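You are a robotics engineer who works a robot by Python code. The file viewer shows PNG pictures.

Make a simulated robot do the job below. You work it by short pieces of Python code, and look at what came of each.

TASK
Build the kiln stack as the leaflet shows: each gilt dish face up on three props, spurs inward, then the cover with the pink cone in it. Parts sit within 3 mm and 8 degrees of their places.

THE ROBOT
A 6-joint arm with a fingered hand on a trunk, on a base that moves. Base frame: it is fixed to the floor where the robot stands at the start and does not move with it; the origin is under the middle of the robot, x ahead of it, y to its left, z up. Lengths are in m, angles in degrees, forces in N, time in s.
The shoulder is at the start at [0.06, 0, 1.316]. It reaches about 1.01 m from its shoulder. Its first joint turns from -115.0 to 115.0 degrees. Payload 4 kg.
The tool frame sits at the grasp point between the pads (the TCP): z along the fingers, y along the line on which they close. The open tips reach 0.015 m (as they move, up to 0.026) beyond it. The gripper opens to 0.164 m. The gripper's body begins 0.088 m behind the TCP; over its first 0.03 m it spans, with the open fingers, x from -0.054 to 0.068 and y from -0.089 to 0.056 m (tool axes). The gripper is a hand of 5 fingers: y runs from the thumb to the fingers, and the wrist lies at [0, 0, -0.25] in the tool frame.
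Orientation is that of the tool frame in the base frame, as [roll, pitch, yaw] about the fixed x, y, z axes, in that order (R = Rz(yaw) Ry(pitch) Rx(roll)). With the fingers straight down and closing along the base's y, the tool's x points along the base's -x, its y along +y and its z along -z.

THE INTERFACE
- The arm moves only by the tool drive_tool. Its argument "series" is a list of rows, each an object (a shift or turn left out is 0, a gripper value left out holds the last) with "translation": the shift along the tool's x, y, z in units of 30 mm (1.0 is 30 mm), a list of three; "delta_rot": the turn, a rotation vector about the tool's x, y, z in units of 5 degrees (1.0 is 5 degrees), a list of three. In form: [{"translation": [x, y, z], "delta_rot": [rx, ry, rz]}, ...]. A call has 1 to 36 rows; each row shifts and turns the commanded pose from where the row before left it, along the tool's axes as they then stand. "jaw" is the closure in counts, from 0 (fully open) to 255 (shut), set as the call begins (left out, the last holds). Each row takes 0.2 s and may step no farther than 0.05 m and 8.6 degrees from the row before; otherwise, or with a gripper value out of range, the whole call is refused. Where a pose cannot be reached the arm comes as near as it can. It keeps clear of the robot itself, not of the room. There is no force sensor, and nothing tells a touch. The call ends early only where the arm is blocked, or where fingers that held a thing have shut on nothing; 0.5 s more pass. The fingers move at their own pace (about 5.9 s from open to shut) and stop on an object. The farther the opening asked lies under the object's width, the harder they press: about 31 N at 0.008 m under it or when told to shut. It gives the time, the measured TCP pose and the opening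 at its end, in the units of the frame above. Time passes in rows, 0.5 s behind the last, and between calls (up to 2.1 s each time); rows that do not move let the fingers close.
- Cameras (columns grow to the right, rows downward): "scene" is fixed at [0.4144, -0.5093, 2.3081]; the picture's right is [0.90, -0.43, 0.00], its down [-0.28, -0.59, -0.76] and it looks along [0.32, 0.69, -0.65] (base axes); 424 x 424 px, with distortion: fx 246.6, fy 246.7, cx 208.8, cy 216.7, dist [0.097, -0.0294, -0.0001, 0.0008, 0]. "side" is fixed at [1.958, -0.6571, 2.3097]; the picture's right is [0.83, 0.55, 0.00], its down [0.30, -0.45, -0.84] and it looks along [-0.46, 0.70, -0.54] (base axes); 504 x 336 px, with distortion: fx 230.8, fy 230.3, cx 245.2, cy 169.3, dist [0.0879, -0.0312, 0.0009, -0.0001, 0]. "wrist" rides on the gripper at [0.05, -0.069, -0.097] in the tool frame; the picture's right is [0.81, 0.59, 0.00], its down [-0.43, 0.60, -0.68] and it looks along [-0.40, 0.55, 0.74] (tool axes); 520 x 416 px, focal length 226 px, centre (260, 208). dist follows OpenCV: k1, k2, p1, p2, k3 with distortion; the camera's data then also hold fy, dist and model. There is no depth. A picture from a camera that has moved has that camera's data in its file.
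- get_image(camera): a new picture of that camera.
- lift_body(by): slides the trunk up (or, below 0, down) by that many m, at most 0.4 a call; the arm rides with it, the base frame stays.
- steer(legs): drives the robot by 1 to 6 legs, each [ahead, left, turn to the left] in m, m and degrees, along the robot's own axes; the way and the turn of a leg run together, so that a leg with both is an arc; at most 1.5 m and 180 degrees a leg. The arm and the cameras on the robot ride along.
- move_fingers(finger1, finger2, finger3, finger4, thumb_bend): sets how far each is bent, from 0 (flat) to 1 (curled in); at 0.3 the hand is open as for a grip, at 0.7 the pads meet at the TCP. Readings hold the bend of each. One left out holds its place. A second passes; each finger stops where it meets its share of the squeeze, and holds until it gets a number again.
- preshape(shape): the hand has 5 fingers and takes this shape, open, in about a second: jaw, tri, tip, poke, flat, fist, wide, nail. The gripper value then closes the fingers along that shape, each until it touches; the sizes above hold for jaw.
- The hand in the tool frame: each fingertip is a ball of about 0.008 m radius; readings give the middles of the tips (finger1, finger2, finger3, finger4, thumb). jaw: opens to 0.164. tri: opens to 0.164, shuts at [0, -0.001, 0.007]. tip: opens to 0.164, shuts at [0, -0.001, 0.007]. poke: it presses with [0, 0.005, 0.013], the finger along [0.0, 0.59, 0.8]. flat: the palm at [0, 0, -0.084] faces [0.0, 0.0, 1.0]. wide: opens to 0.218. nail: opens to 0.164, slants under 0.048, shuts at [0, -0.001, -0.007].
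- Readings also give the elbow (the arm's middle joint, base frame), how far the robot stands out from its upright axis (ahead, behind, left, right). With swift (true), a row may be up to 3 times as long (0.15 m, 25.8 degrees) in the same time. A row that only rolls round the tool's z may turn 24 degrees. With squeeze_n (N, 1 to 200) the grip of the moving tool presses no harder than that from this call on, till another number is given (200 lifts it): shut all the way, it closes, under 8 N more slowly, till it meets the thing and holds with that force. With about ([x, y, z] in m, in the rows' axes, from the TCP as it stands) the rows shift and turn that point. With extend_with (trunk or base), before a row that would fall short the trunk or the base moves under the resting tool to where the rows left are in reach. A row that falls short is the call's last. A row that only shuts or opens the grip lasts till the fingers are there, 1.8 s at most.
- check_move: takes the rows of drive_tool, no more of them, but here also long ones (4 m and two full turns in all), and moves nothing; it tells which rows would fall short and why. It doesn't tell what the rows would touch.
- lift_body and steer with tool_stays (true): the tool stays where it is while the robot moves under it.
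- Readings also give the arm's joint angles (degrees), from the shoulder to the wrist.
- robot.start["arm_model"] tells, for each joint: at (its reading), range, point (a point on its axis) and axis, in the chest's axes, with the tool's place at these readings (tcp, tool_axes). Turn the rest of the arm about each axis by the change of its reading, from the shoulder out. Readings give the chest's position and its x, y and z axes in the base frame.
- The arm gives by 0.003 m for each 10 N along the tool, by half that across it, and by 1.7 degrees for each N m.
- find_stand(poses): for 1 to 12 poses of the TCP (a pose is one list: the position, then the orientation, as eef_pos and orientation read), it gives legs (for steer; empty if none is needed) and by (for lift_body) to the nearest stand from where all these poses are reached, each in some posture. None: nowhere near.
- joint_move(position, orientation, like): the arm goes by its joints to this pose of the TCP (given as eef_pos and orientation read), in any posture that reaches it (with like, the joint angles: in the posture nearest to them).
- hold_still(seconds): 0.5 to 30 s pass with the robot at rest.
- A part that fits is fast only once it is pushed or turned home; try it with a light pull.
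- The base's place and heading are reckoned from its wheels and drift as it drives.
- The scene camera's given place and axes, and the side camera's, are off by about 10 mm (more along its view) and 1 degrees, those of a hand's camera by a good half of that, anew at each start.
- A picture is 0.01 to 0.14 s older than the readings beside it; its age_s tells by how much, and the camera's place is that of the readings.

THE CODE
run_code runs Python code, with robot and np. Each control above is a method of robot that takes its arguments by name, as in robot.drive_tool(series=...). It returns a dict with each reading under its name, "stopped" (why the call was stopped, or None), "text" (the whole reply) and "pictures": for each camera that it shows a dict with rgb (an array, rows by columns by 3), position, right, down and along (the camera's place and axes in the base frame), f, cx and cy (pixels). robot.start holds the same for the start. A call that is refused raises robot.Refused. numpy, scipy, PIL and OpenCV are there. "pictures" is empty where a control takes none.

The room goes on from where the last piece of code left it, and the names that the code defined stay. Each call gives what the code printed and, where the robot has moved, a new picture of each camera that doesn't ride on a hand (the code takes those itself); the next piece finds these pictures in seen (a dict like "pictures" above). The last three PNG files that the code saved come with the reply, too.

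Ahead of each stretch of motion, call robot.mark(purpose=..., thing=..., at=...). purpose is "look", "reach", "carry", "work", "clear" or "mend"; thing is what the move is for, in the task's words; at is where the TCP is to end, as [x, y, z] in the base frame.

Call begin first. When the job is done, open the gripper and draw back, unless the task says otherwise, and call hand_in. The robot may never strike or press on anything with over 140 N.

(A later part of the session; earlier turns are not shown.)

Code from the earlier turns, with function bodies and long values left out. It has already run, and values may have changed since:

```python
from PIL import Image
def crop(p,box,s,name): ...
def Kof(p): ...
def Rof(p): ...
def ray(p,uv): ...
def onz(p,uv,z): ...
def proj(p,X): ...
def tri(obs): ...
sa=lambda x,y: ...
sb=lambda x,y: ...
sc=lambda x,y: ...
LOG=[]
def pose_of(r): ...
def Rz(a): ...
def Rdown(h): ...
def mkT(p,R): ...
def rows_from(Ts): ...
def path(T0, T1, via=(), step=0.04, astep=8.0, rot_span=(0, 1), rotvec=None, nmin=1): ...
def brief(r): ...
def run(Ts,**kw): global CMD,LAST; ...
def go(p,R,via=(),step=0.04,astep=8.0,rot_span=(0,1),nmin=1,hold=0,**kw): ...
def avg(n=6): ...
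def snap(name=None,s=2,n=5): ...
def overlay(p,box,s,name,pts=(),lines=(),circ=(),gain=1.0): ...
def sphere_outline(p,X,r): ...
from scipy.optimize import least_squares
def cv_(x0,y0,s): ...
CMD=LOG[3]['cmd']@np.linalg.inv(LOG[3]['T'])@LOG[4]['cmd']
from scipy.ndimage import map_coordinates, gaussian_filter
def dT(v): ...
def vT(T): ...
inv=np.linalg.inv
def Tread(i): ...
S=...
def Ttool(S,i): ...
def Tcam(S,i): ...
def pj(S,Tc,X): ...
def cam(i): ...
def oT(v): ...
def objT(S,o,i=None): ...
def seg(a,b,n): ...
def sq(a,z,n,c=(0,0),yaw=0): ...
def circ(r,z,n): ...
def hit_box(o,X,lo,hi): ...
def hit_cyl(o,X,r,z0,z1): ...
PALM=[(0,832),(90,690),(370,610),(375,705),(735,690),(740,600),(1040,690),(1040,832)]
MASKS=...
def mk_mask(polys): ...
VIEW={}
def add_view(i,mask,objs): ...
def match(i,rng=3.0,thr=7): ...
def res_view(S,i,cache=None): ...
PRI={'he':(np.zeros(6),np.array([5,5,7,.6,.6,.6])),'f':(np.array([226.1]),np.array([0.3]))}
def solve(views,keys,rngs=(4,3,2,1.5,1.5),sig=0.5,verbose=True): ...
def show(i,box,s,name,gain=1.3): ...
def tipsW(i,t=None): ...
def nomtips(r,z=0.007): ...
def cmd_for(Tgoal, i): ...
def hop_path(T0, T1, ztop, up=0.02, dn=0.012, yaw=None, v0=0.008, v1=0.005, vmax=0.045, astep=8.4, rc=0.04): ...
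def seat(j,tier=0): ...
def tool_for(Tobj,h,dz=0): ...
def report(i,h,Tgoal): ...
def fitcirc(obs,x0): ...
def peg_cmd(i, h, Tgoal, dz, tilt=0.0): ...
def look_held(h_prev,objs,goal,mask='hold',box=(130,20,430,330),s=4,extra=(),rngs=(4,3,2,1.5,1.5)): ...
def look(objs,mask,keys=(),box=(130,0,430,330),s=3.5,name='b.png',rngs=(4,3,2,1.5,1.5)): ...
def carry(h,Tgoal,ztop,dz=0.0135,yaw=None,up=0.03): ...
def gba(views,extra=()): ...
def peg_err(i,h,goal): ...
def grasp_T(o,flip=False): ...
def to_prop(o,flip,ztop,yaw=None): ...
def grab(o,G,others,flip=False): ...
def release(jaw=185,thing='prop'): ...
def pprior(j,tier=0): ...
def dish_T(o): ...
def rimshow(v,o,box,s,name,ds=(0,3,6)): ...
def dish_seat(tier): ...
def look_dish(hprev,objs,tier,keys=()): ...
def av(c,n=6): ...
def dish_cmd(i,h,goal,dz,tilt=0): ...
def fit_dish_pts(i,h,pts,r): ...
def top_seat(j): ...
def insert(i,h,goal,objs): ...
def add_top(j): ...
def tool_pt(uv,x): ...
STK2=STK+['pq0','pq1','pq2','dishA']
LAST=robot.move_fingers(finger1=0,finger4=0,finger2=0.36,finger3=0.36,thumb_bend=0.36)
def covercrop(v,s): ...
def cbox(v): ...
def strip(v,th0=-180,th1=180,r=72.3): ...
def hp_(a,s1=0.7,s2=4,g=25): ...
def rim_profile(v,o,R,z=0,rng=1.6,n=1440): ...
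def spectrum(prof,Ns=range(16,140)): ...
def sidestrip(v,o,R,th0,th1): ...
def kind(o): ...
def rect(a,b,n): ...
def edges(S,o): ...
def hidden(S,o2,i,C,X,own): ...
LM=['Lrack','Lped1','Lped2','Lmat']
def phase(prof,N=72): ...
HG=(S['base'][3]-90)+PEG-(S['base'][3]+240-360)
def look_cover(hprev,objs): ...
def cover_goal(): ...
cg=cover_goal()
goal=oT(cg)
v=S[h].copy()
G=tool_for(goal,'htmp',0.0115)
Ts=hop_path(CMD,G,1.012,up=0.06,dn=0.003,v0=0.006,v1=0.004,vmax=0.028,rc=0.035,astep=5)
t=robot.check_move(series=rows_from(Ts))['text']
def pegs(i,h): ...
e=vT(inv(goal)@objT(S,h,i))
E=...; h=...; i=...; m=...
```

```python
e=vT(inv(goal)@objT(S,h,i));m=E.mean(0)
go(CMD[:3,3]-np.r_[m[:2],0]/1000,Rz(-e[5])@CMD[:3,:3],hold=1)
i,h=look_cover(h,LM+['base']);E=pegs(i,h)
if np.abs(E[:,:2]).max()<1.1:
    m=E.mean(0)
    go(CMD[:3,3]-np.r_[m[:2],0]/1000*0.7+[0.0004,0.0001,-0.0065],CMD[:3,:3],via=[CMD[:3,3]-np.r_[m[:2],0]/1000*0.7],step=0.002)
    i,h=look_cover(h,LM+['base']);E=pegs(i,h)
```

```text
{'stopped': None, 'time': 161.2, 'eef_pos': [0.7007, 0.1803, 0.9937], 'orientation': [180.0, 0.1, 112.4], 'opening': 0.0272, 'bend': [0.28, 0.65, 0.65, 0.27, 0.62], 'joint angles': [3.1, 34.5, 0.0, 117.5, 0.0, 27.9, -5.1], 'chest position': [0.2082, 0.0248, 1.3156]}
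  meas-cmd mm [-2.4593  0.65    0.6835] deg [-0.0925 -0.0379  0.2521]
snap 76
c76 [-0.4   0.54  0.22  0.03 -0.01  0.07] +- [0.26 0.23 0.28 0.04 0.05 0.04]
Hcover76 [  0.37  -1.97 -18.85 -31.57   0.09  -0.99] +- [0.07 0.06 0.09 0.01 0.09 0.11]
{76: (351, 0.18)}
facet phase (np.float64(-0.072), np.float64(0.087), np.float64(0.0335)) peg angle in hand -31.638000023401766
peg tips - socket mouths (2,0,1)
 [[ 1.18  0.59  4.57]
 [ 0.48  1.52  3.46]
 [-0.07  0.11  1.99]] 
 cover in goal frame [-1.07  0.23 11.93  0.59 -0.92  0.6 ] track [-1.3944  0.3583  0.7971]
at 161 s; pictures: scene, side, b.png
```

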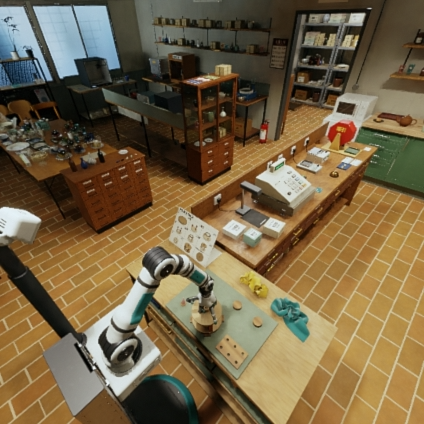

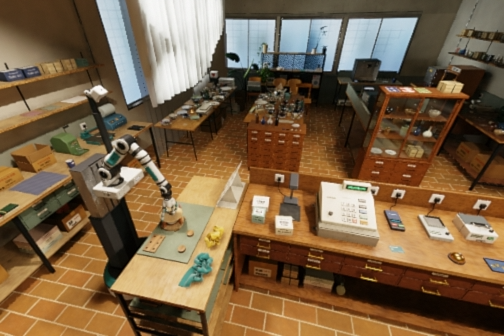

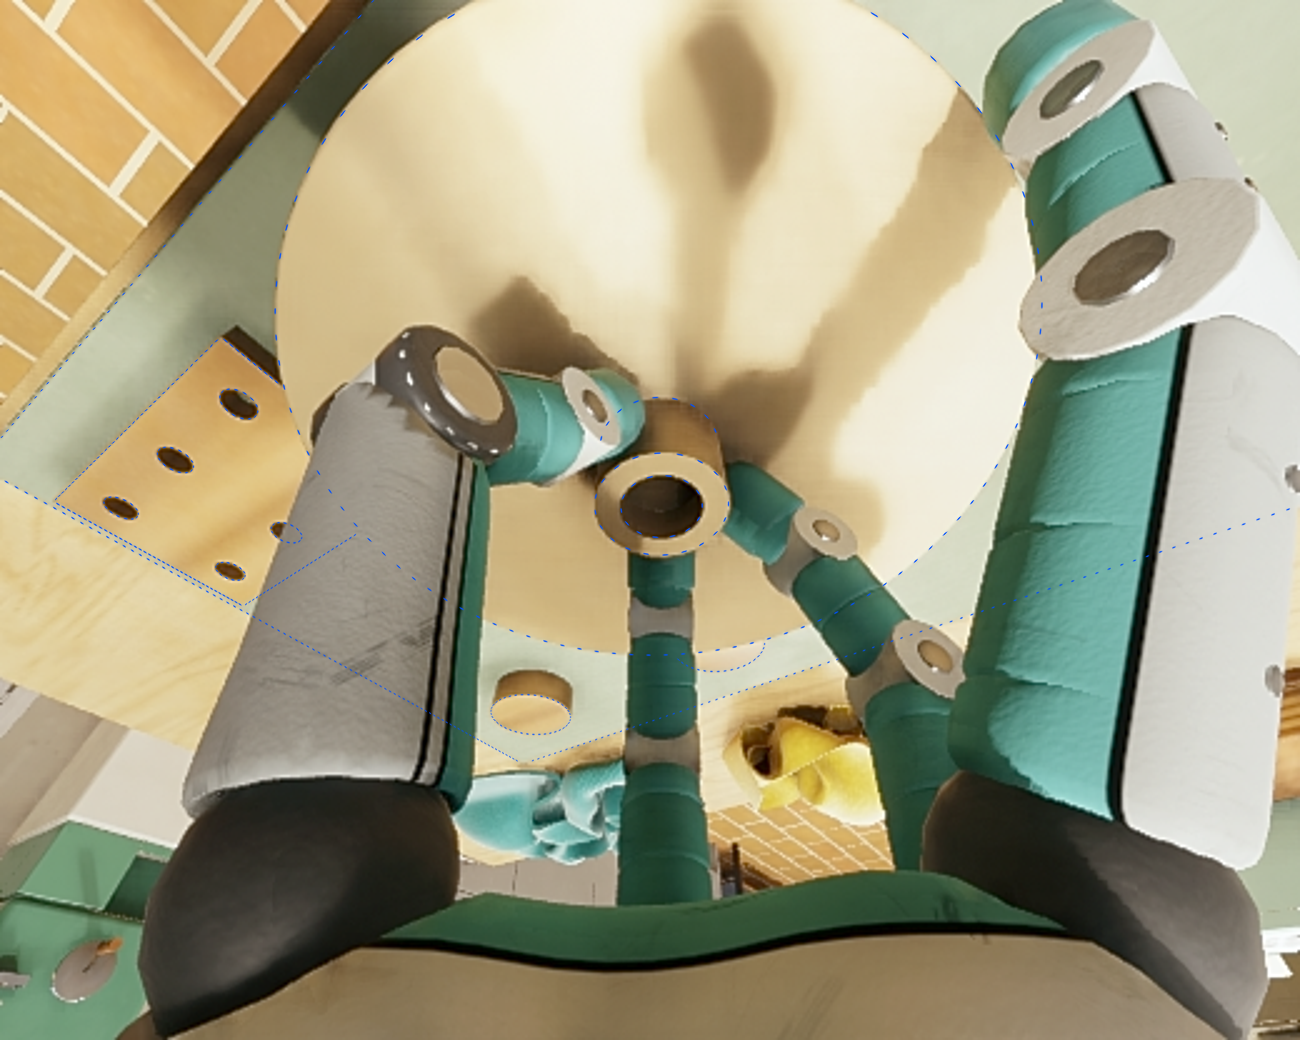

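```python
R1=Rz(-0.55)@CMD[:3,:3];p1_=CMD[:3,3]+[-0.0002,-0.0007,0]
run([CMD]+[mkT(p1_-[0,0,z/1000],R1) for z in (0.4,1.0,2.0,3.5,5.5,7.5,7.5)])
i,h=look_cover(h,LM+['base']);E=pegs(i,h)
```

```text
{'stopped': None, 'time': 162.9, 'eef_pos': [0.7021, 0.1795, 0.9877], 'orientation': [-179.8, 0.1, 111.9], 'opening': 0.0272, 'bend': [0.28, 0.65, 0.65, 0.27, 0.62], 'joint angles': [3.2, 35.5, 0.0, 117.2, -0.1, 27.3, -4.6], 'chest position': [0.2082, 0.0248, 1.3156]}
  meas-cmd mm [-0.8593  0.55    2.1835] deg [-0.167   0.1487  0.3019]
snap 77
c77 [-0.04  0.16  0.5  -0.03 -0.08  0.12] +- [0.24 0.23 0.26 0.04 0.05 0.04]
Hcover77 [  0.34  -2.12 -18.81 -31.64   0.21  -0.96] +- [0.07 0.06 0.09 0.01 0.09 0.11]
{77: (358, 0.19)}
facet phase (np.float64(-0.011), np.float64(0.065), np.float64(0.0399)) peg angle in hand -31.649000039631293
peg tips - socket mouths (2,0,1)
 [[ 0.4  -0.12 -2.02]
 [ 0.6   0.07 -3.  ]
 [ 0.24 -0.19 -4.64]] 
 cover in goal frame [-0.23  0.24  5.38  0.67 -0.89  0.07] track [-1.1673  0.2548  1.6996]
at 163 s; pictures: scene, side, b.png
```

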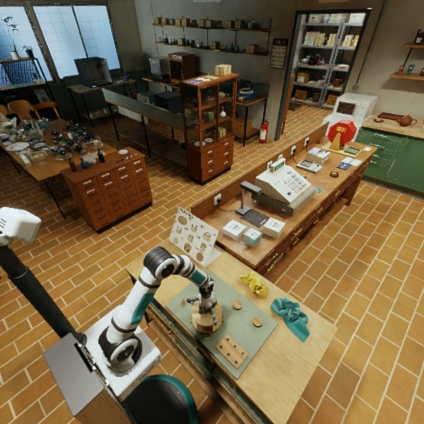

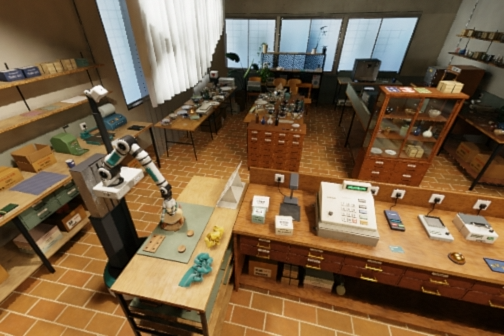

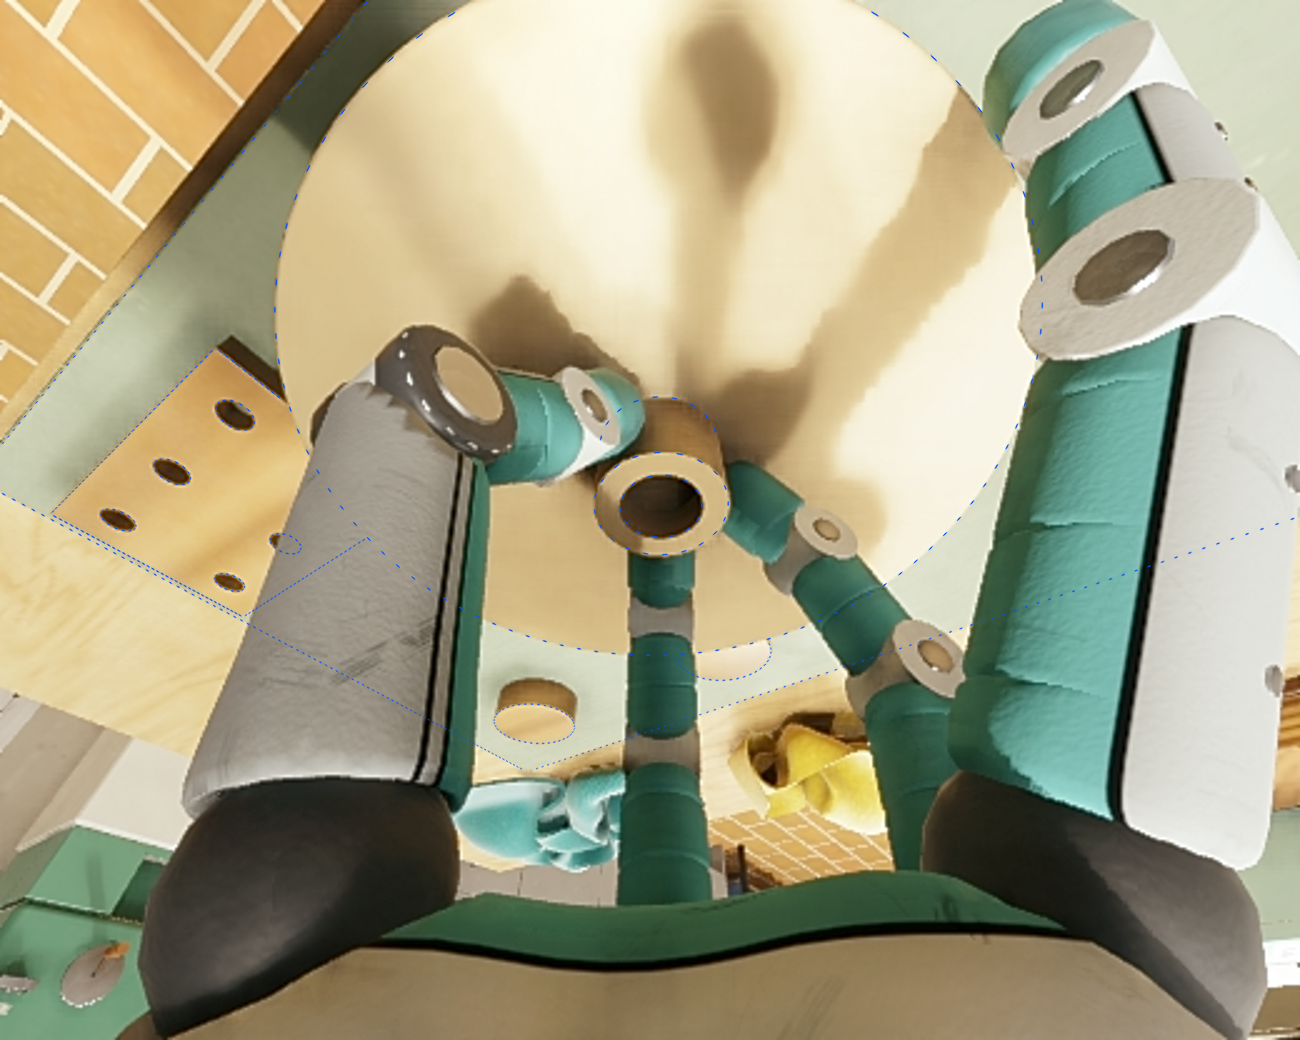

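```python
go(CMD[:3,3]+[0,0,-0.0068],CMD[:3,:3],step=0.002,hold=1)
i,h=look_cover(h,LM+['base']);E=pegs(i,h)
# the cone, from earlier pictures
ims=[]
for v in (1,3):
    u=proj(cam(v),[0.610,0.340,0.902])[0];r=24 if v==1 else 30;x0,y0=int(u[0]-r),int(max(u[1]-r,0));print(v,x0,y0,600/(2*r))
    ims.append(np.array(Image.fromarray(LOG[v]['rgb']).crop((x0,y0,x0+2*r,y0+2*r)).resize((600,600),Image.BICUBIC)))
Image.fromarray(np.hstack(ims)).save('a.png')
B=np.ascontiguousarray(LOG[2]['rgb'][::-1,::-1])
Image.fromarray(np.hstack([B[312:362,137:167],B[320:370,90:120],B[320:370,198:228],LOG[0]['rgb'][250:300,312:342][::-1,::-1]])).resize((1440,600),Image.BICUBIC).save('c.png')
```

```text
{'stopped': None, 'time': 164.8, 'eef_pos': [0.7011, 0.1799, 0.9826], 'orientation': [-179.8, 0.1, 111.9], 'opening': 0.0275, 'bend': [0.28, 0.65, 0.65, 0.27, 0.62], 'joint angles': [3.3, 36.4, 0.0, 116.8, 0.0, 26.8, -4.8], 'chest position': [0.2093, 0.0246, 1.3148]}
  meas-cmd mm [-1.8593  0.95    3.8835] deg [-0.167   0.1487  0.3019]
snap 78
c78 [-0.34  0.73  0.47 -0.02 -0.04  0.1 ] +- [0.23 0.23 0.26 0.04 0.05 0.04]
Hcover78 [  0.14  -2.32 -18.27 -31.65   0.19   0.18] +- [0.08 0.06 0.09 0.01 0.09 0.11]
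{78: (366, 0.2)}
facet phase (np.float64(0.297), np.float64(0.114), np.float64(0.0275)) peg angle in hand -31.35200005788846
peg tips - socket mouths (2,0,1)
 [[ 1.    0.14 -8.2 ]
 [ 0.65  0.8  -7.96]
 [ 0.16 -0.16 -8.22]] 
 cover in goal frame [-0.33  0.54  0.47  0.04  0.11  0.4 ] track [-0.5979  0.1761  3.0508]
1 318 204 12.5
3 320 0 10.0
at 165 s; pictures: scene, side, b.png, a.png, c.png
```

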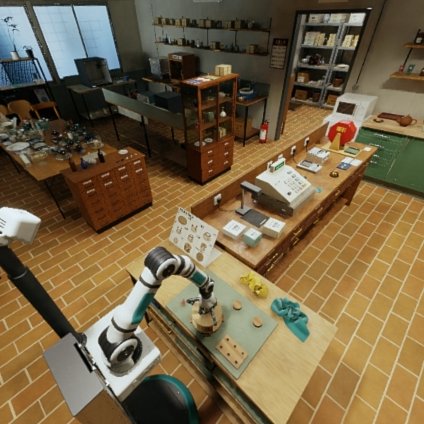

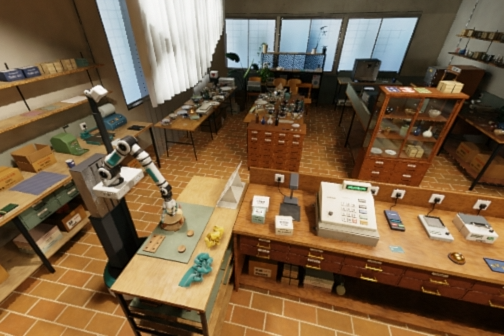

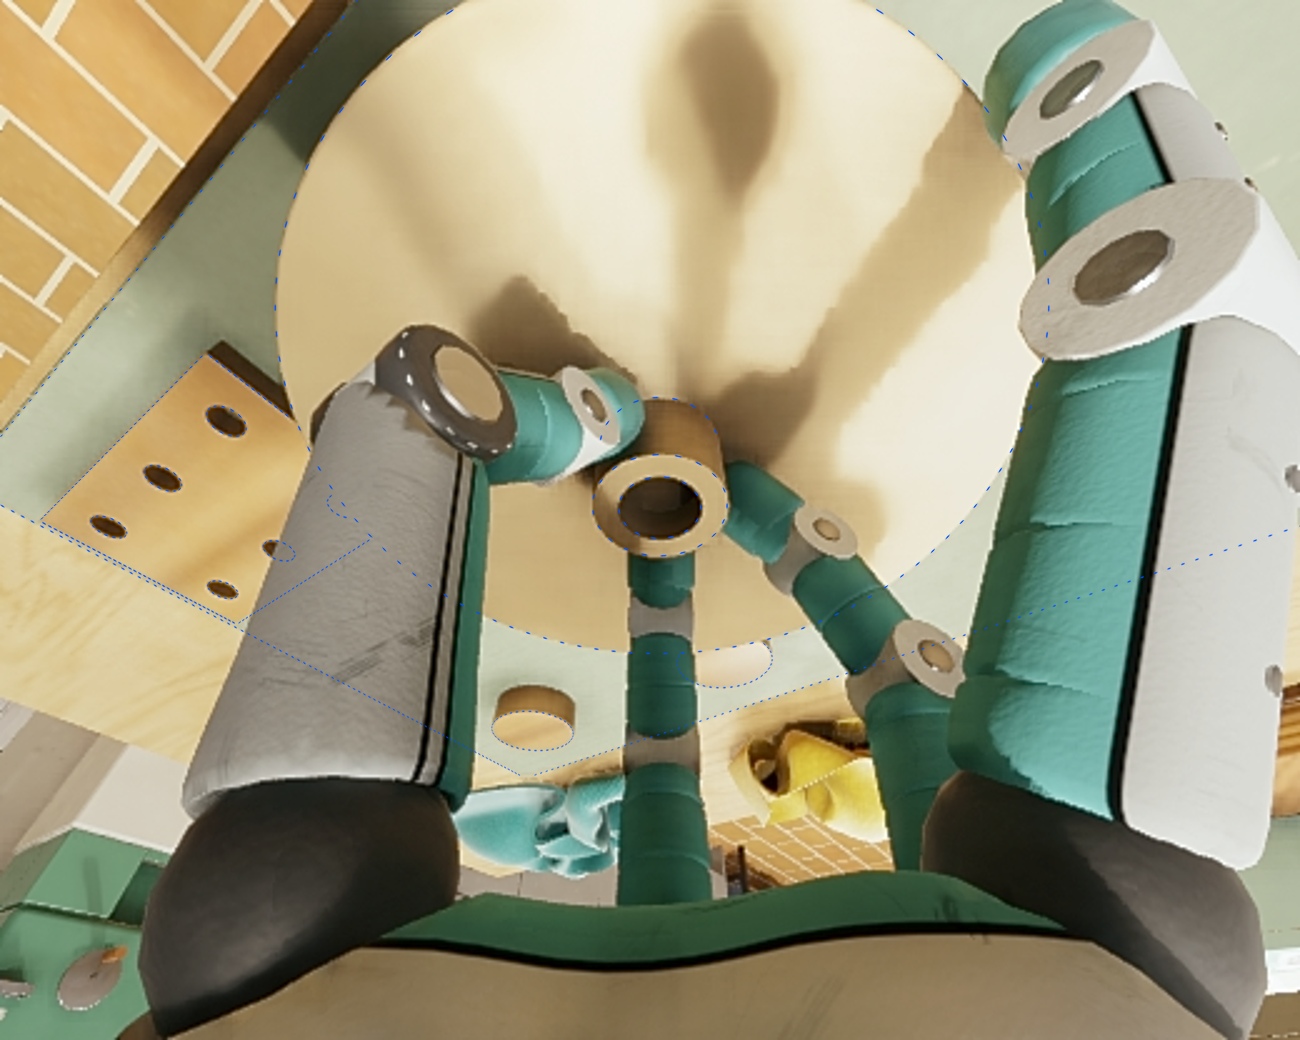

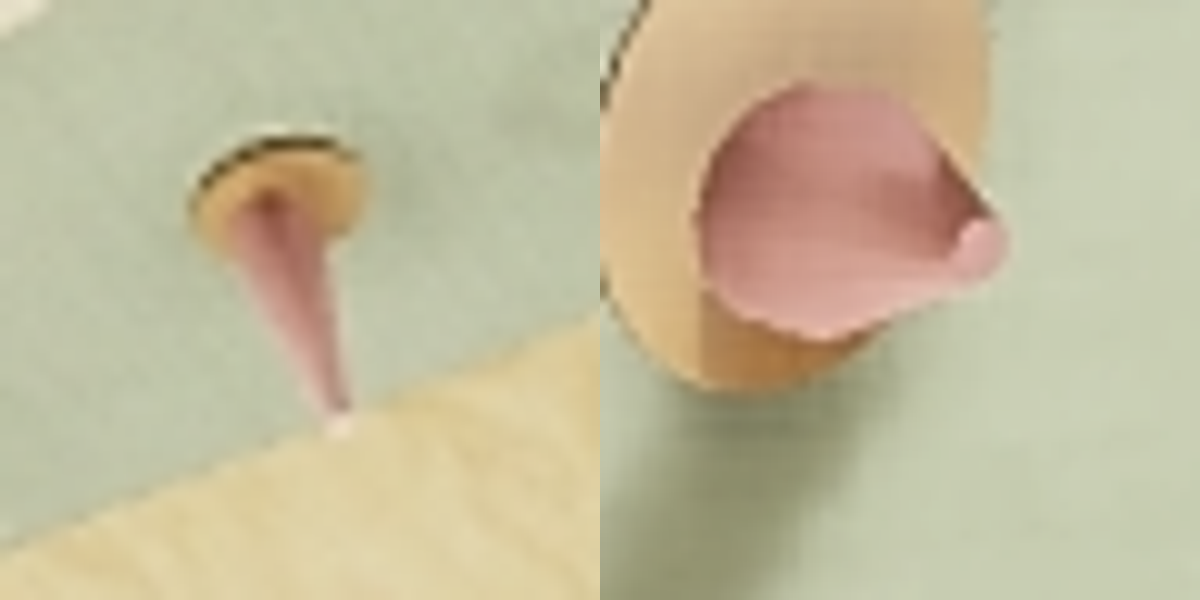

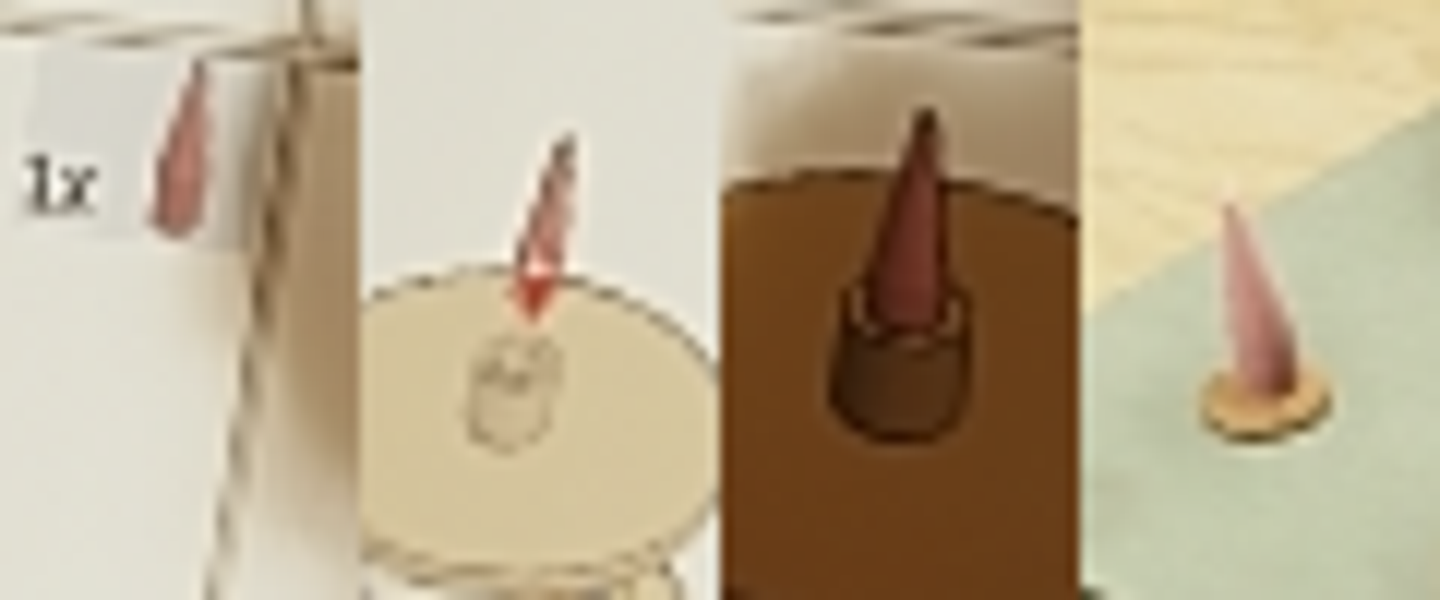

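```python
Tc_=objT(S,h,i);S['coverF']=np.r_[Tc_[:3,3]*1000,cg[3]+.4,0,0];PRI['coverF']=(S['coverF'].copy(),np.array([10,10,10,.01,5,5]))
tip=tri([(cam(1),cv_(318,204,12.5)(340,424)),(cam(3),cv_(320,0,10)(383,248))]);print(tip)
CONE=np.array([8.0,13.,2.0,57.])  # foot radius, foot height, tip radius, height
S['cone0']=np.r_[tip[0]*1000-[0,0,CONE[3]],0,0,0]
robot.mark(purpose='clear',thing='cover',at=CMD[:3,3].tolist())
go(CMD[:3,3]+[0,0,0.0015],CMD[:3,:3],jaw=185,hold=4);assert LAST['opening']>0.040
Rg=Rdown(-100);pp=S['cone0'][:3]/1000+Rg[:,1]*0.002+[0.001,0,0.066]
robot.mark(purpose='reach',thing='pink cone',at=(pp-[0,0,0.035]).tolist())
Ts=hop_path(CMD,mkT(pp,Rg),1.02,up=0.02,dn=0.035,v0=0.012,v1=0.008,vmax=0.035,rc=0.03)
t=robot.check_move(series=rows_from(Ts))['text'];assert t.startswith('every row'),t
run(Ts)
ALL=STK2+['dishB','coverF']
i=look(ALL+LM,'pre',box=(0,0,520,416),s=2.5)
crop(LOG[i],(200,110,330,240),8,'a.png')
```

```text
(array([0.6123, 0.3372, 0.9341]), [0.0002, 0.0002])
{'stopped': None, 'time': 166.3, 'eef_pos': [0.7006, 0.1799, 0.9825], 'orientation': [-179.8, 0.1, 111.9], 'opening': 0.0493, 'bend': [0.0, 0.59, 0.59, 0.05, 0.58], 'joint angles': [3.3, 36.3, 0.0, 116.9, -0.1, 26.7, -4.7], 'chest position': [0.2095, 0.0246, 1.3148]}
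  meas-cmd mm [-2.3593  0.95    2.2835] deg [-0.167   0.1487  0.3019]
{'stopped': None, 'time': 169.1, 'eef_pos': [0.6139, 0.3361, 0.9421], 'orientation': [179.8, 0.3, 79.9], 'opening': 0.0464, 'bend': [0.07, 0.59, 0.59, 0.0, 0.59], 'joint angles': [-19.6, 41.7, 0.0, 115.8, -0.5, 22.6, 50.4], 'chest position': [0.2087, 0.0256, 1.3155]}
  meas-cmd mm [-1.3272 -0.7037 -0.9821] deg [-0.3303 -0.1446 -0.0995]
snap 79
c79 [-0.35 -0.27 -0.66  0.03  0.03 -0.08] +- [0.12 0.08 0.13 0.03 0.08 0.04]
{79: (242, 0.2)}
at 169 s; pictures: scene, side, b.png, a.png
```

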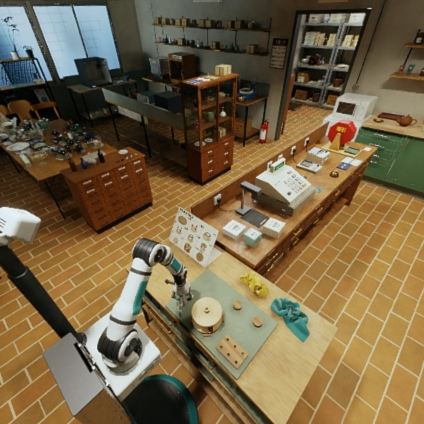

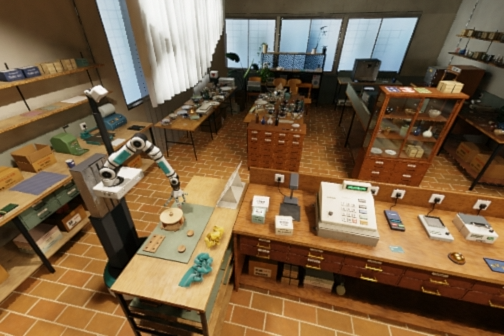

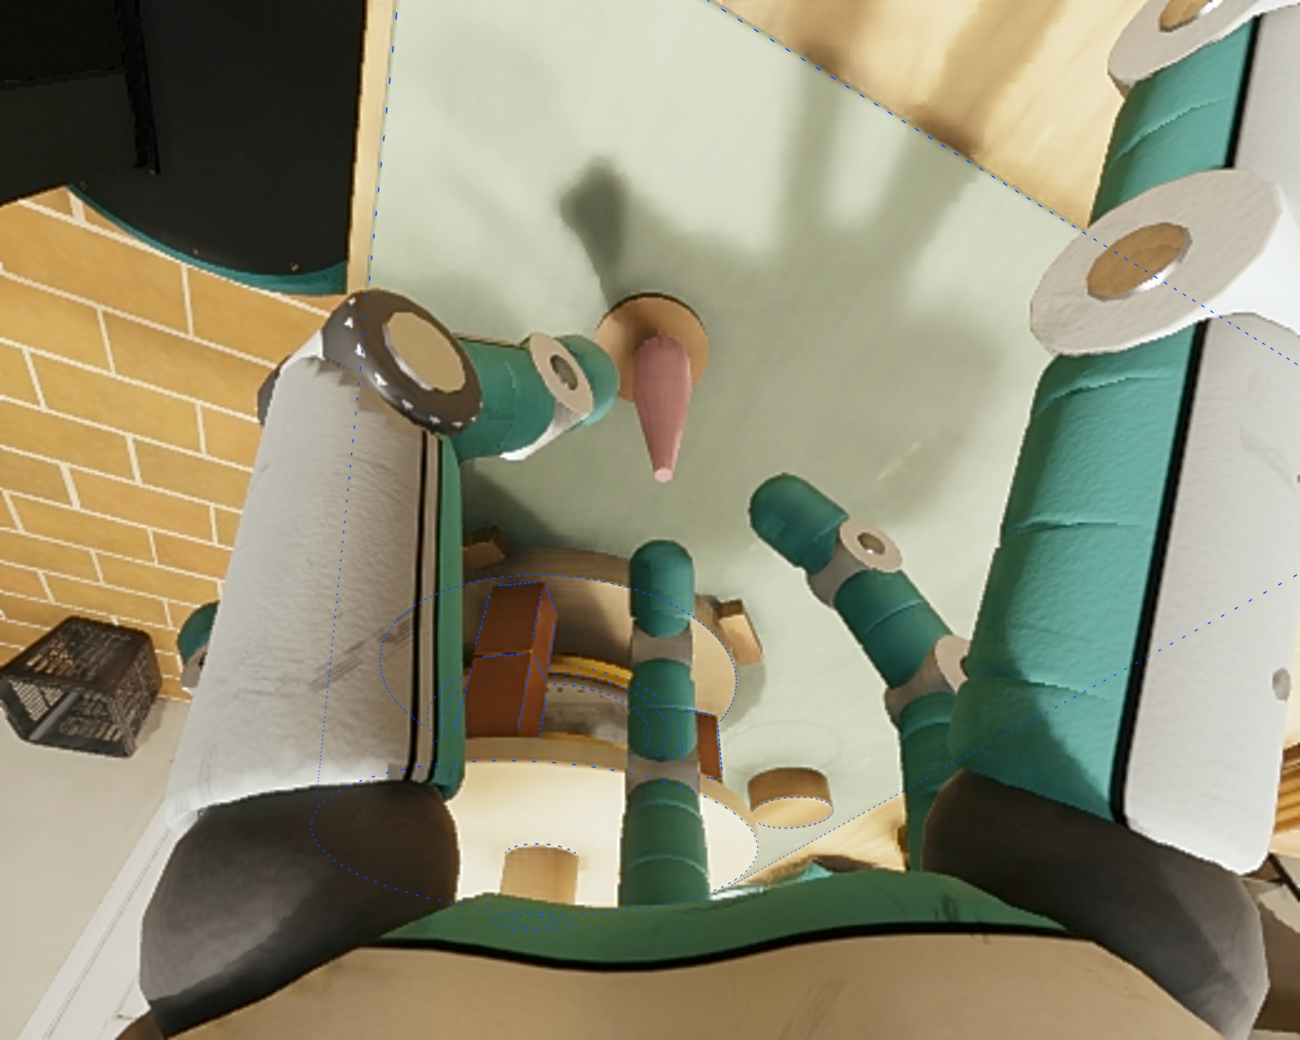

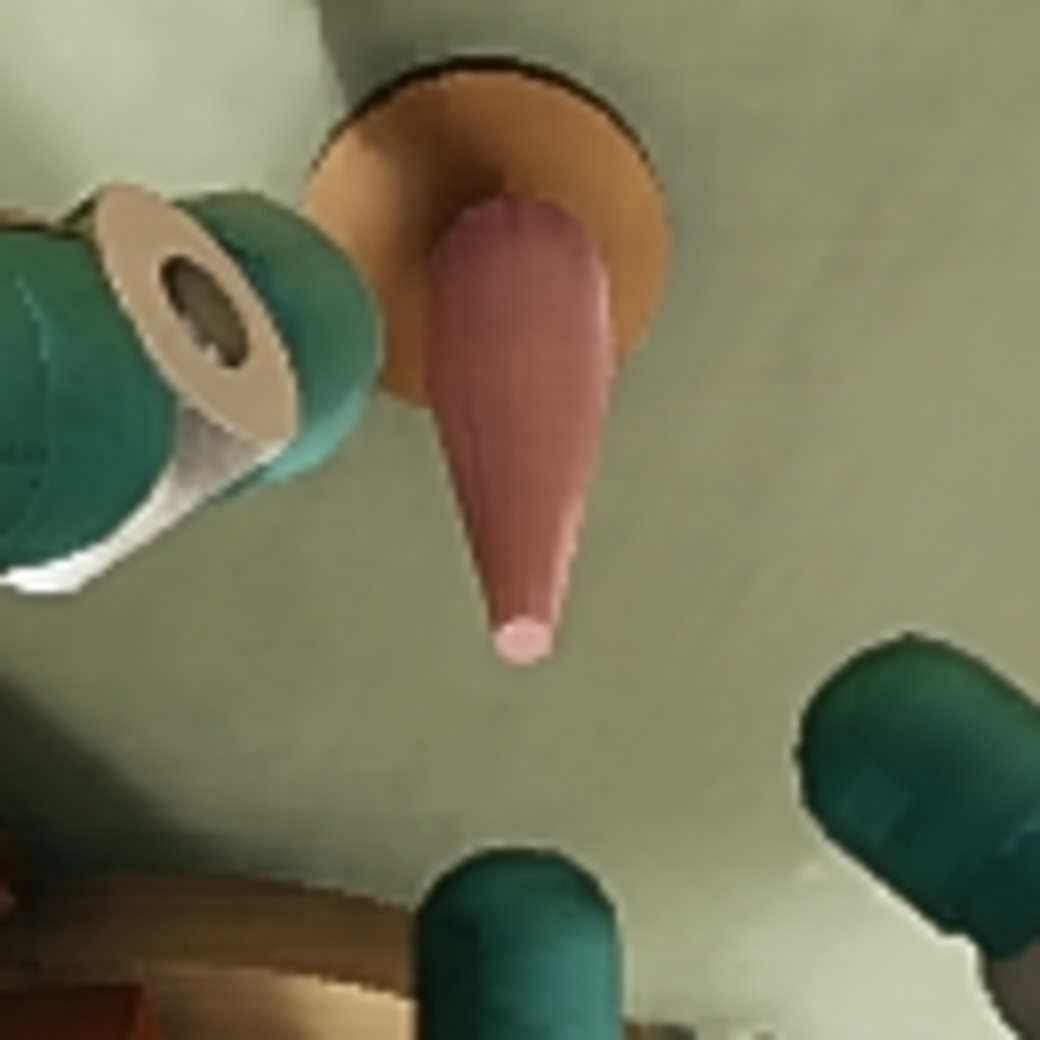

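```python
def cone_sup(T,Tc,C,ang):
    # support function of the cone's outline, and the touching points
    X=np.vstack([circ(C[0],0,90),circ(C[0],C[1],90),circ(C[2],C[3],60)])[:,:3]/1000@T[:3,:3].T+T[:3,3];return pj(S,Tc,X)
from scipy.spatial import ConvexHull
def cone_hull(T,Tc,C): u=cone_sup(T,Tc,C,0);H=ConvexHull(u);return u[H.vertices],H.equations
def cone_edges(v,T,C,rng,mask=None):
    Pp,_=cone_hull(T,Tcam(S,v),C);Pp=np.vstack([Pp,Pp[:1]]);s=np.r_[0,np.cumsum(np.linalg.norm(np.diff(Pp,axis=0),axis=1))]
    f=lambda q:np.c_[np.interp(q%s[-1],s,Pp[:,0]),np.interp(q%s[-1],s,Pp[:,1])];q=np.arange(0,s[-1],1.2);u=f(q);t=f(q+.4)-f(q-.4);t/=np.linalg.norm(t,axis=1)[:,None];n=np.c_[-t[:,1],t[:,0]]
    m=VIEW[v]['mask'] if mask is None else mask;ok=~m[u[:,1].round().astype(int),u[:,0].round().astype(int)];u=u[ok];n=n[ok]
    ss=np.arange(-rng,rng+.01,.1);G=u[:,None]+ss[None,:,None]*n[:,None]
    smp=lambda G:np.stack([map_coordinates(VIEW[v]['im'][...,c],[G[...,1],G[...,0]],order=3,mode='nearest') for c in range(3)],-1)
    g=np.linalg.norm(smp(G+n[:,None]*.5)-smp(G-n[:,None]*.5),axis=-1);j=g.argmax(1);good=(j>0)&(j<len(ss)-1)&(g.max(1)>8)
    return (u+ss[j,None]*n)[good]
def cone_res(v,T,C,pts): _,eq=cone_hull(T,Tcam(S,v),C);return (pts@eq[:,:2].T+eq[:,2]).max(1)
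def cone_show(v,T,C,box,s,name): Pp,_=cone_hull(T,Tcam(S,v),C);overlay(LOG[v],box,s,name,[],[np.vstack([Pp,Pp[:1]])],gain=1.3)
x=np.r_[S['cone0'][:3],CONE]
for rng in (4,3,2,1.5):
    pts={v:cone_edges(v,oT(x[:3]),x[3:],rng) for v in (1,3,79)}
    r=least_squares(lambda x:np.concatenate([cone_res(v,oT(x[:3]),x[3:],pts[v]) for v in pts]),x,loss='cauchy',f_scale=.4,diff_step=1e-5);x=r.x
print(x,np.median(abs(r.fun)));S['cone0'][:3]=x[:3];CONE=x[3:]
cone_show(79,oT(x[:3]),CONE,(220,110,310,210),9,'a.png')
c=cam(72);L=[proj(c,(circ(S['coverd'][2],S['coverd'][3]-d,80)[:,:3]+S['cover'])/1000) for d in (0,10,14,18)]
overlay(LOG[72],(235,175,295,228),16,'b.png',[],L,gain=2.2)
overlay(LOG[79],(180,205,310,365),7,'c.png',gain=1.5)
```

```text
[612.1824 336.6675 877.9817   8.5445  17.4902   2.0611  56.2041] 0.22061609272756755
at 169 s; pictures: a.png, b.png, c.png
```

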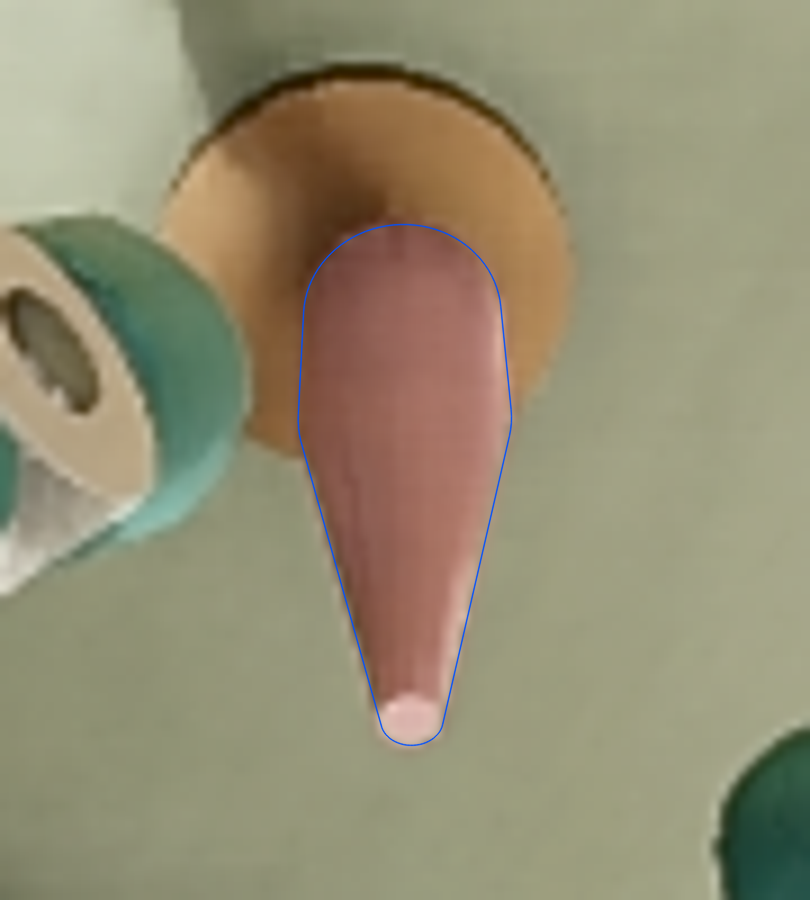

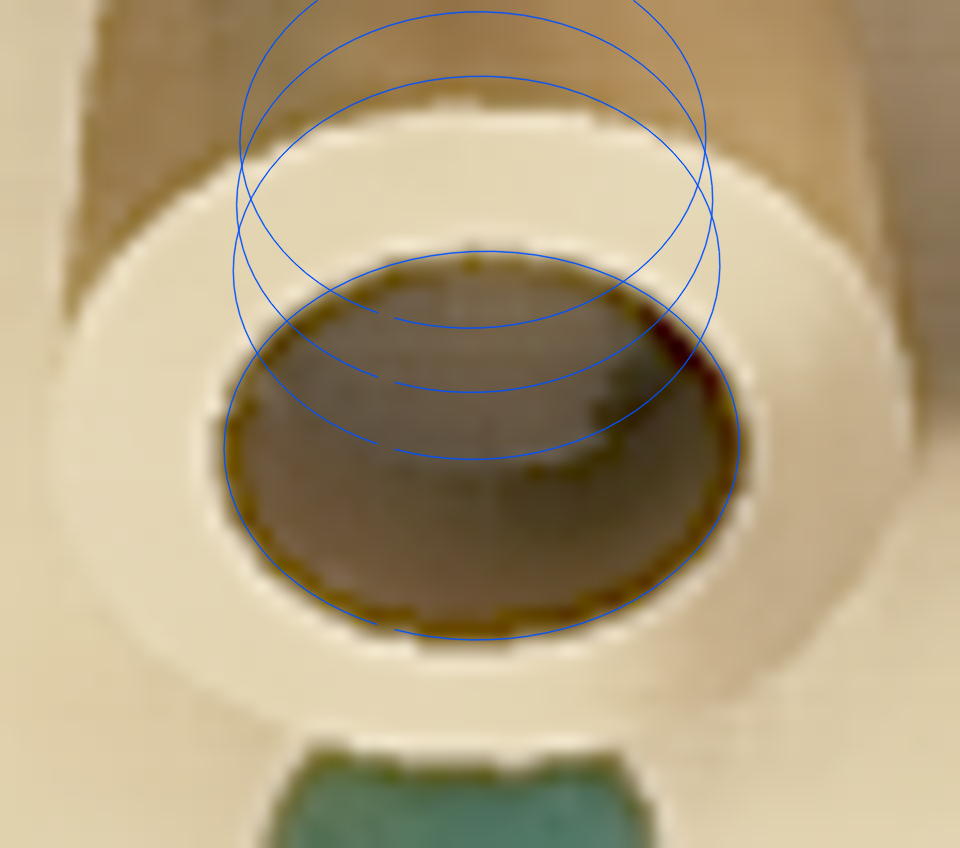

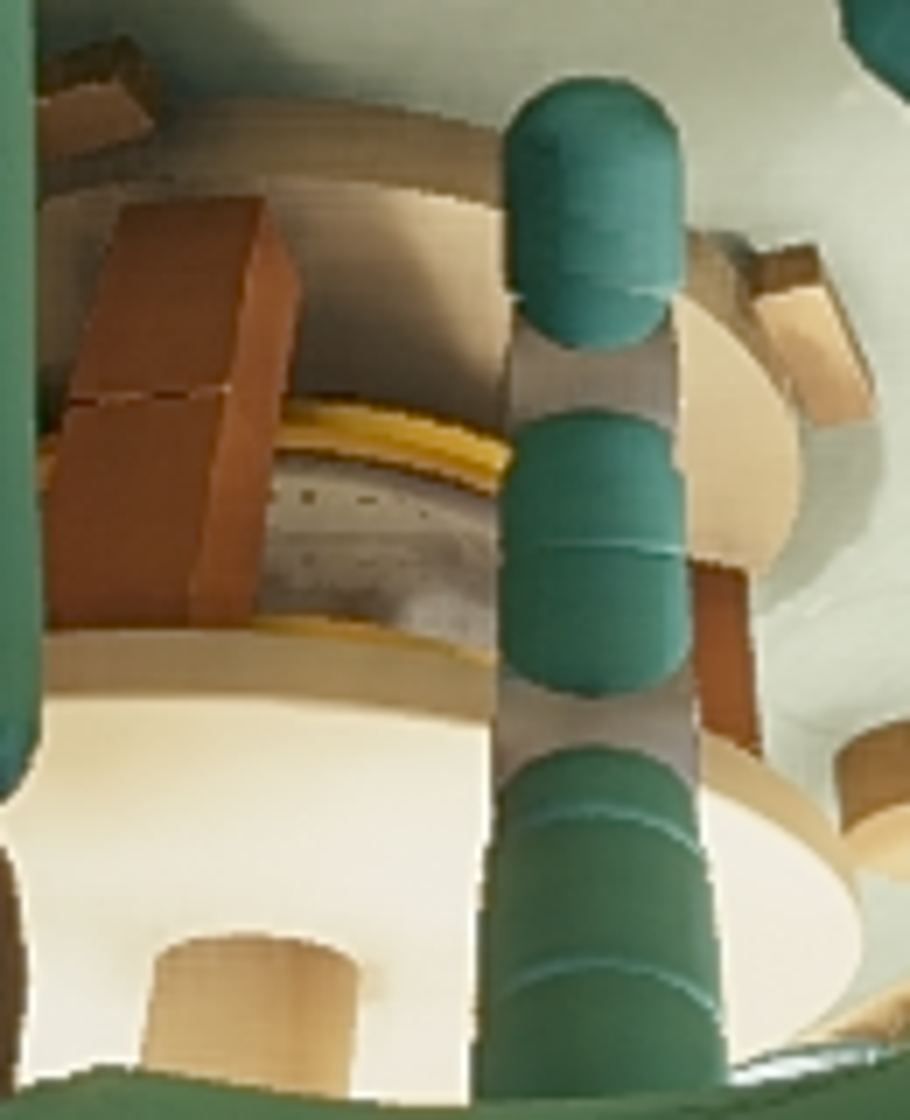

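```python
G=mkT((S['cone0'][:3]+[0,0,26])/1000+Rg[:,1]*0.0017-Rg[:,0]*0.0,Rg)
pp,RR=cmd_for(G,i)
go(pp+[0.0005,0.0003,-0.001],CMD[:3,:3],via=[[pp[0],pp[1],CMD[2,3]-0.004]],step=0.012,hold=1)
i=look(ALL+LM,'pre');e=vT(inv(G)@Ttool(S,i));print('tool in goal frame',e);assert np.linalg.norm(e[:3])<4
pp,RR=cmd_for(G,i);pp=CMD[:3,3]+0.8*(pp-CMD[:3,3])
go(pp,CMD[:3,:3],jaw=255,squeeze_n=8,hold=8);print(LAST['fingertips'])
i=look(ALL+LM,'hold',box=(0,0,520,416),s=2.5);print('tool in goal frame',vT(inv(G)@Ttool(S,i)))
cone_show(i,oT(S['cone0']),CONE,(215,140,320,250),9,'a.png')
```

```text
{'stopped': None, 'time': 170.6, 'eef_pos': [0.6143, 0.3383, 0.9045], 'orientation': [179.9, -0.1, 79.9], 'opening': 0.0464, 'bend': [0.07, 0.59, 0.59, 0.0, 0.59], 'joint angles': [-19.6, 47.5, 0.0, 113.5, -0.1, 18.9, 50.0], 'chest position': [0.2087, 0.0256, 1.3155]}
  meas-cmd mm [-2.15    1.      1.5187] deg [ 0.081  -0.1159 -0.1001]
snap 80
c80 [-0.65 -0.38  0.22 -0.06 -0.06 -0.13] +- [0.08 0.09 0.17 0.04 0.1  0.04]
{80: (181, 0.19)}
tool in goal frame [ 1.195   0.2745 -0.7387 -0.1479  0.0049 -0.0385]
{'stopped': None, 'time': 172.9, 'eef_pos': [0.6138, 0.3377, 0.9041], 'orientation': [179.9, -0.1, 79.9], 'opening': 0.011, 'bend': [0.15, 0.67, 0.66, 0.14, 0.68], 'joint angles': [-19.5, 47.6, 0.0, 113.5, -0.1, 18.7, 50.0], 'chest position': [0.2086, 0.0256, 1.3155]}
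  meas-cmd mm [-2.2678  1.3033  1.7096] deg [ 0.081  -0.1159 -0.1001]
[[0.1022, -0.0346, -0.0023], [0.0085, 0.0117, 0.0062], [-0.0096, 0.0138, 0.0074], [-0.1035, -0.034, -0.0027], [-0.0007, -0.0133, 0.0074]]
snap 81
c81 [-0.53  0.81  0.13 -0.11 -0.07 -0.13] +- [0.08 0.09 0.17 0.05 0.1  0.04]
{81: (165, 0.19)}
tool in goal frame [ 0.8448  0.2192  0.4302 -0.1916 -0.0093 -0.0035]
at 173 s; pictures: scene, side, b.png, a.png
```

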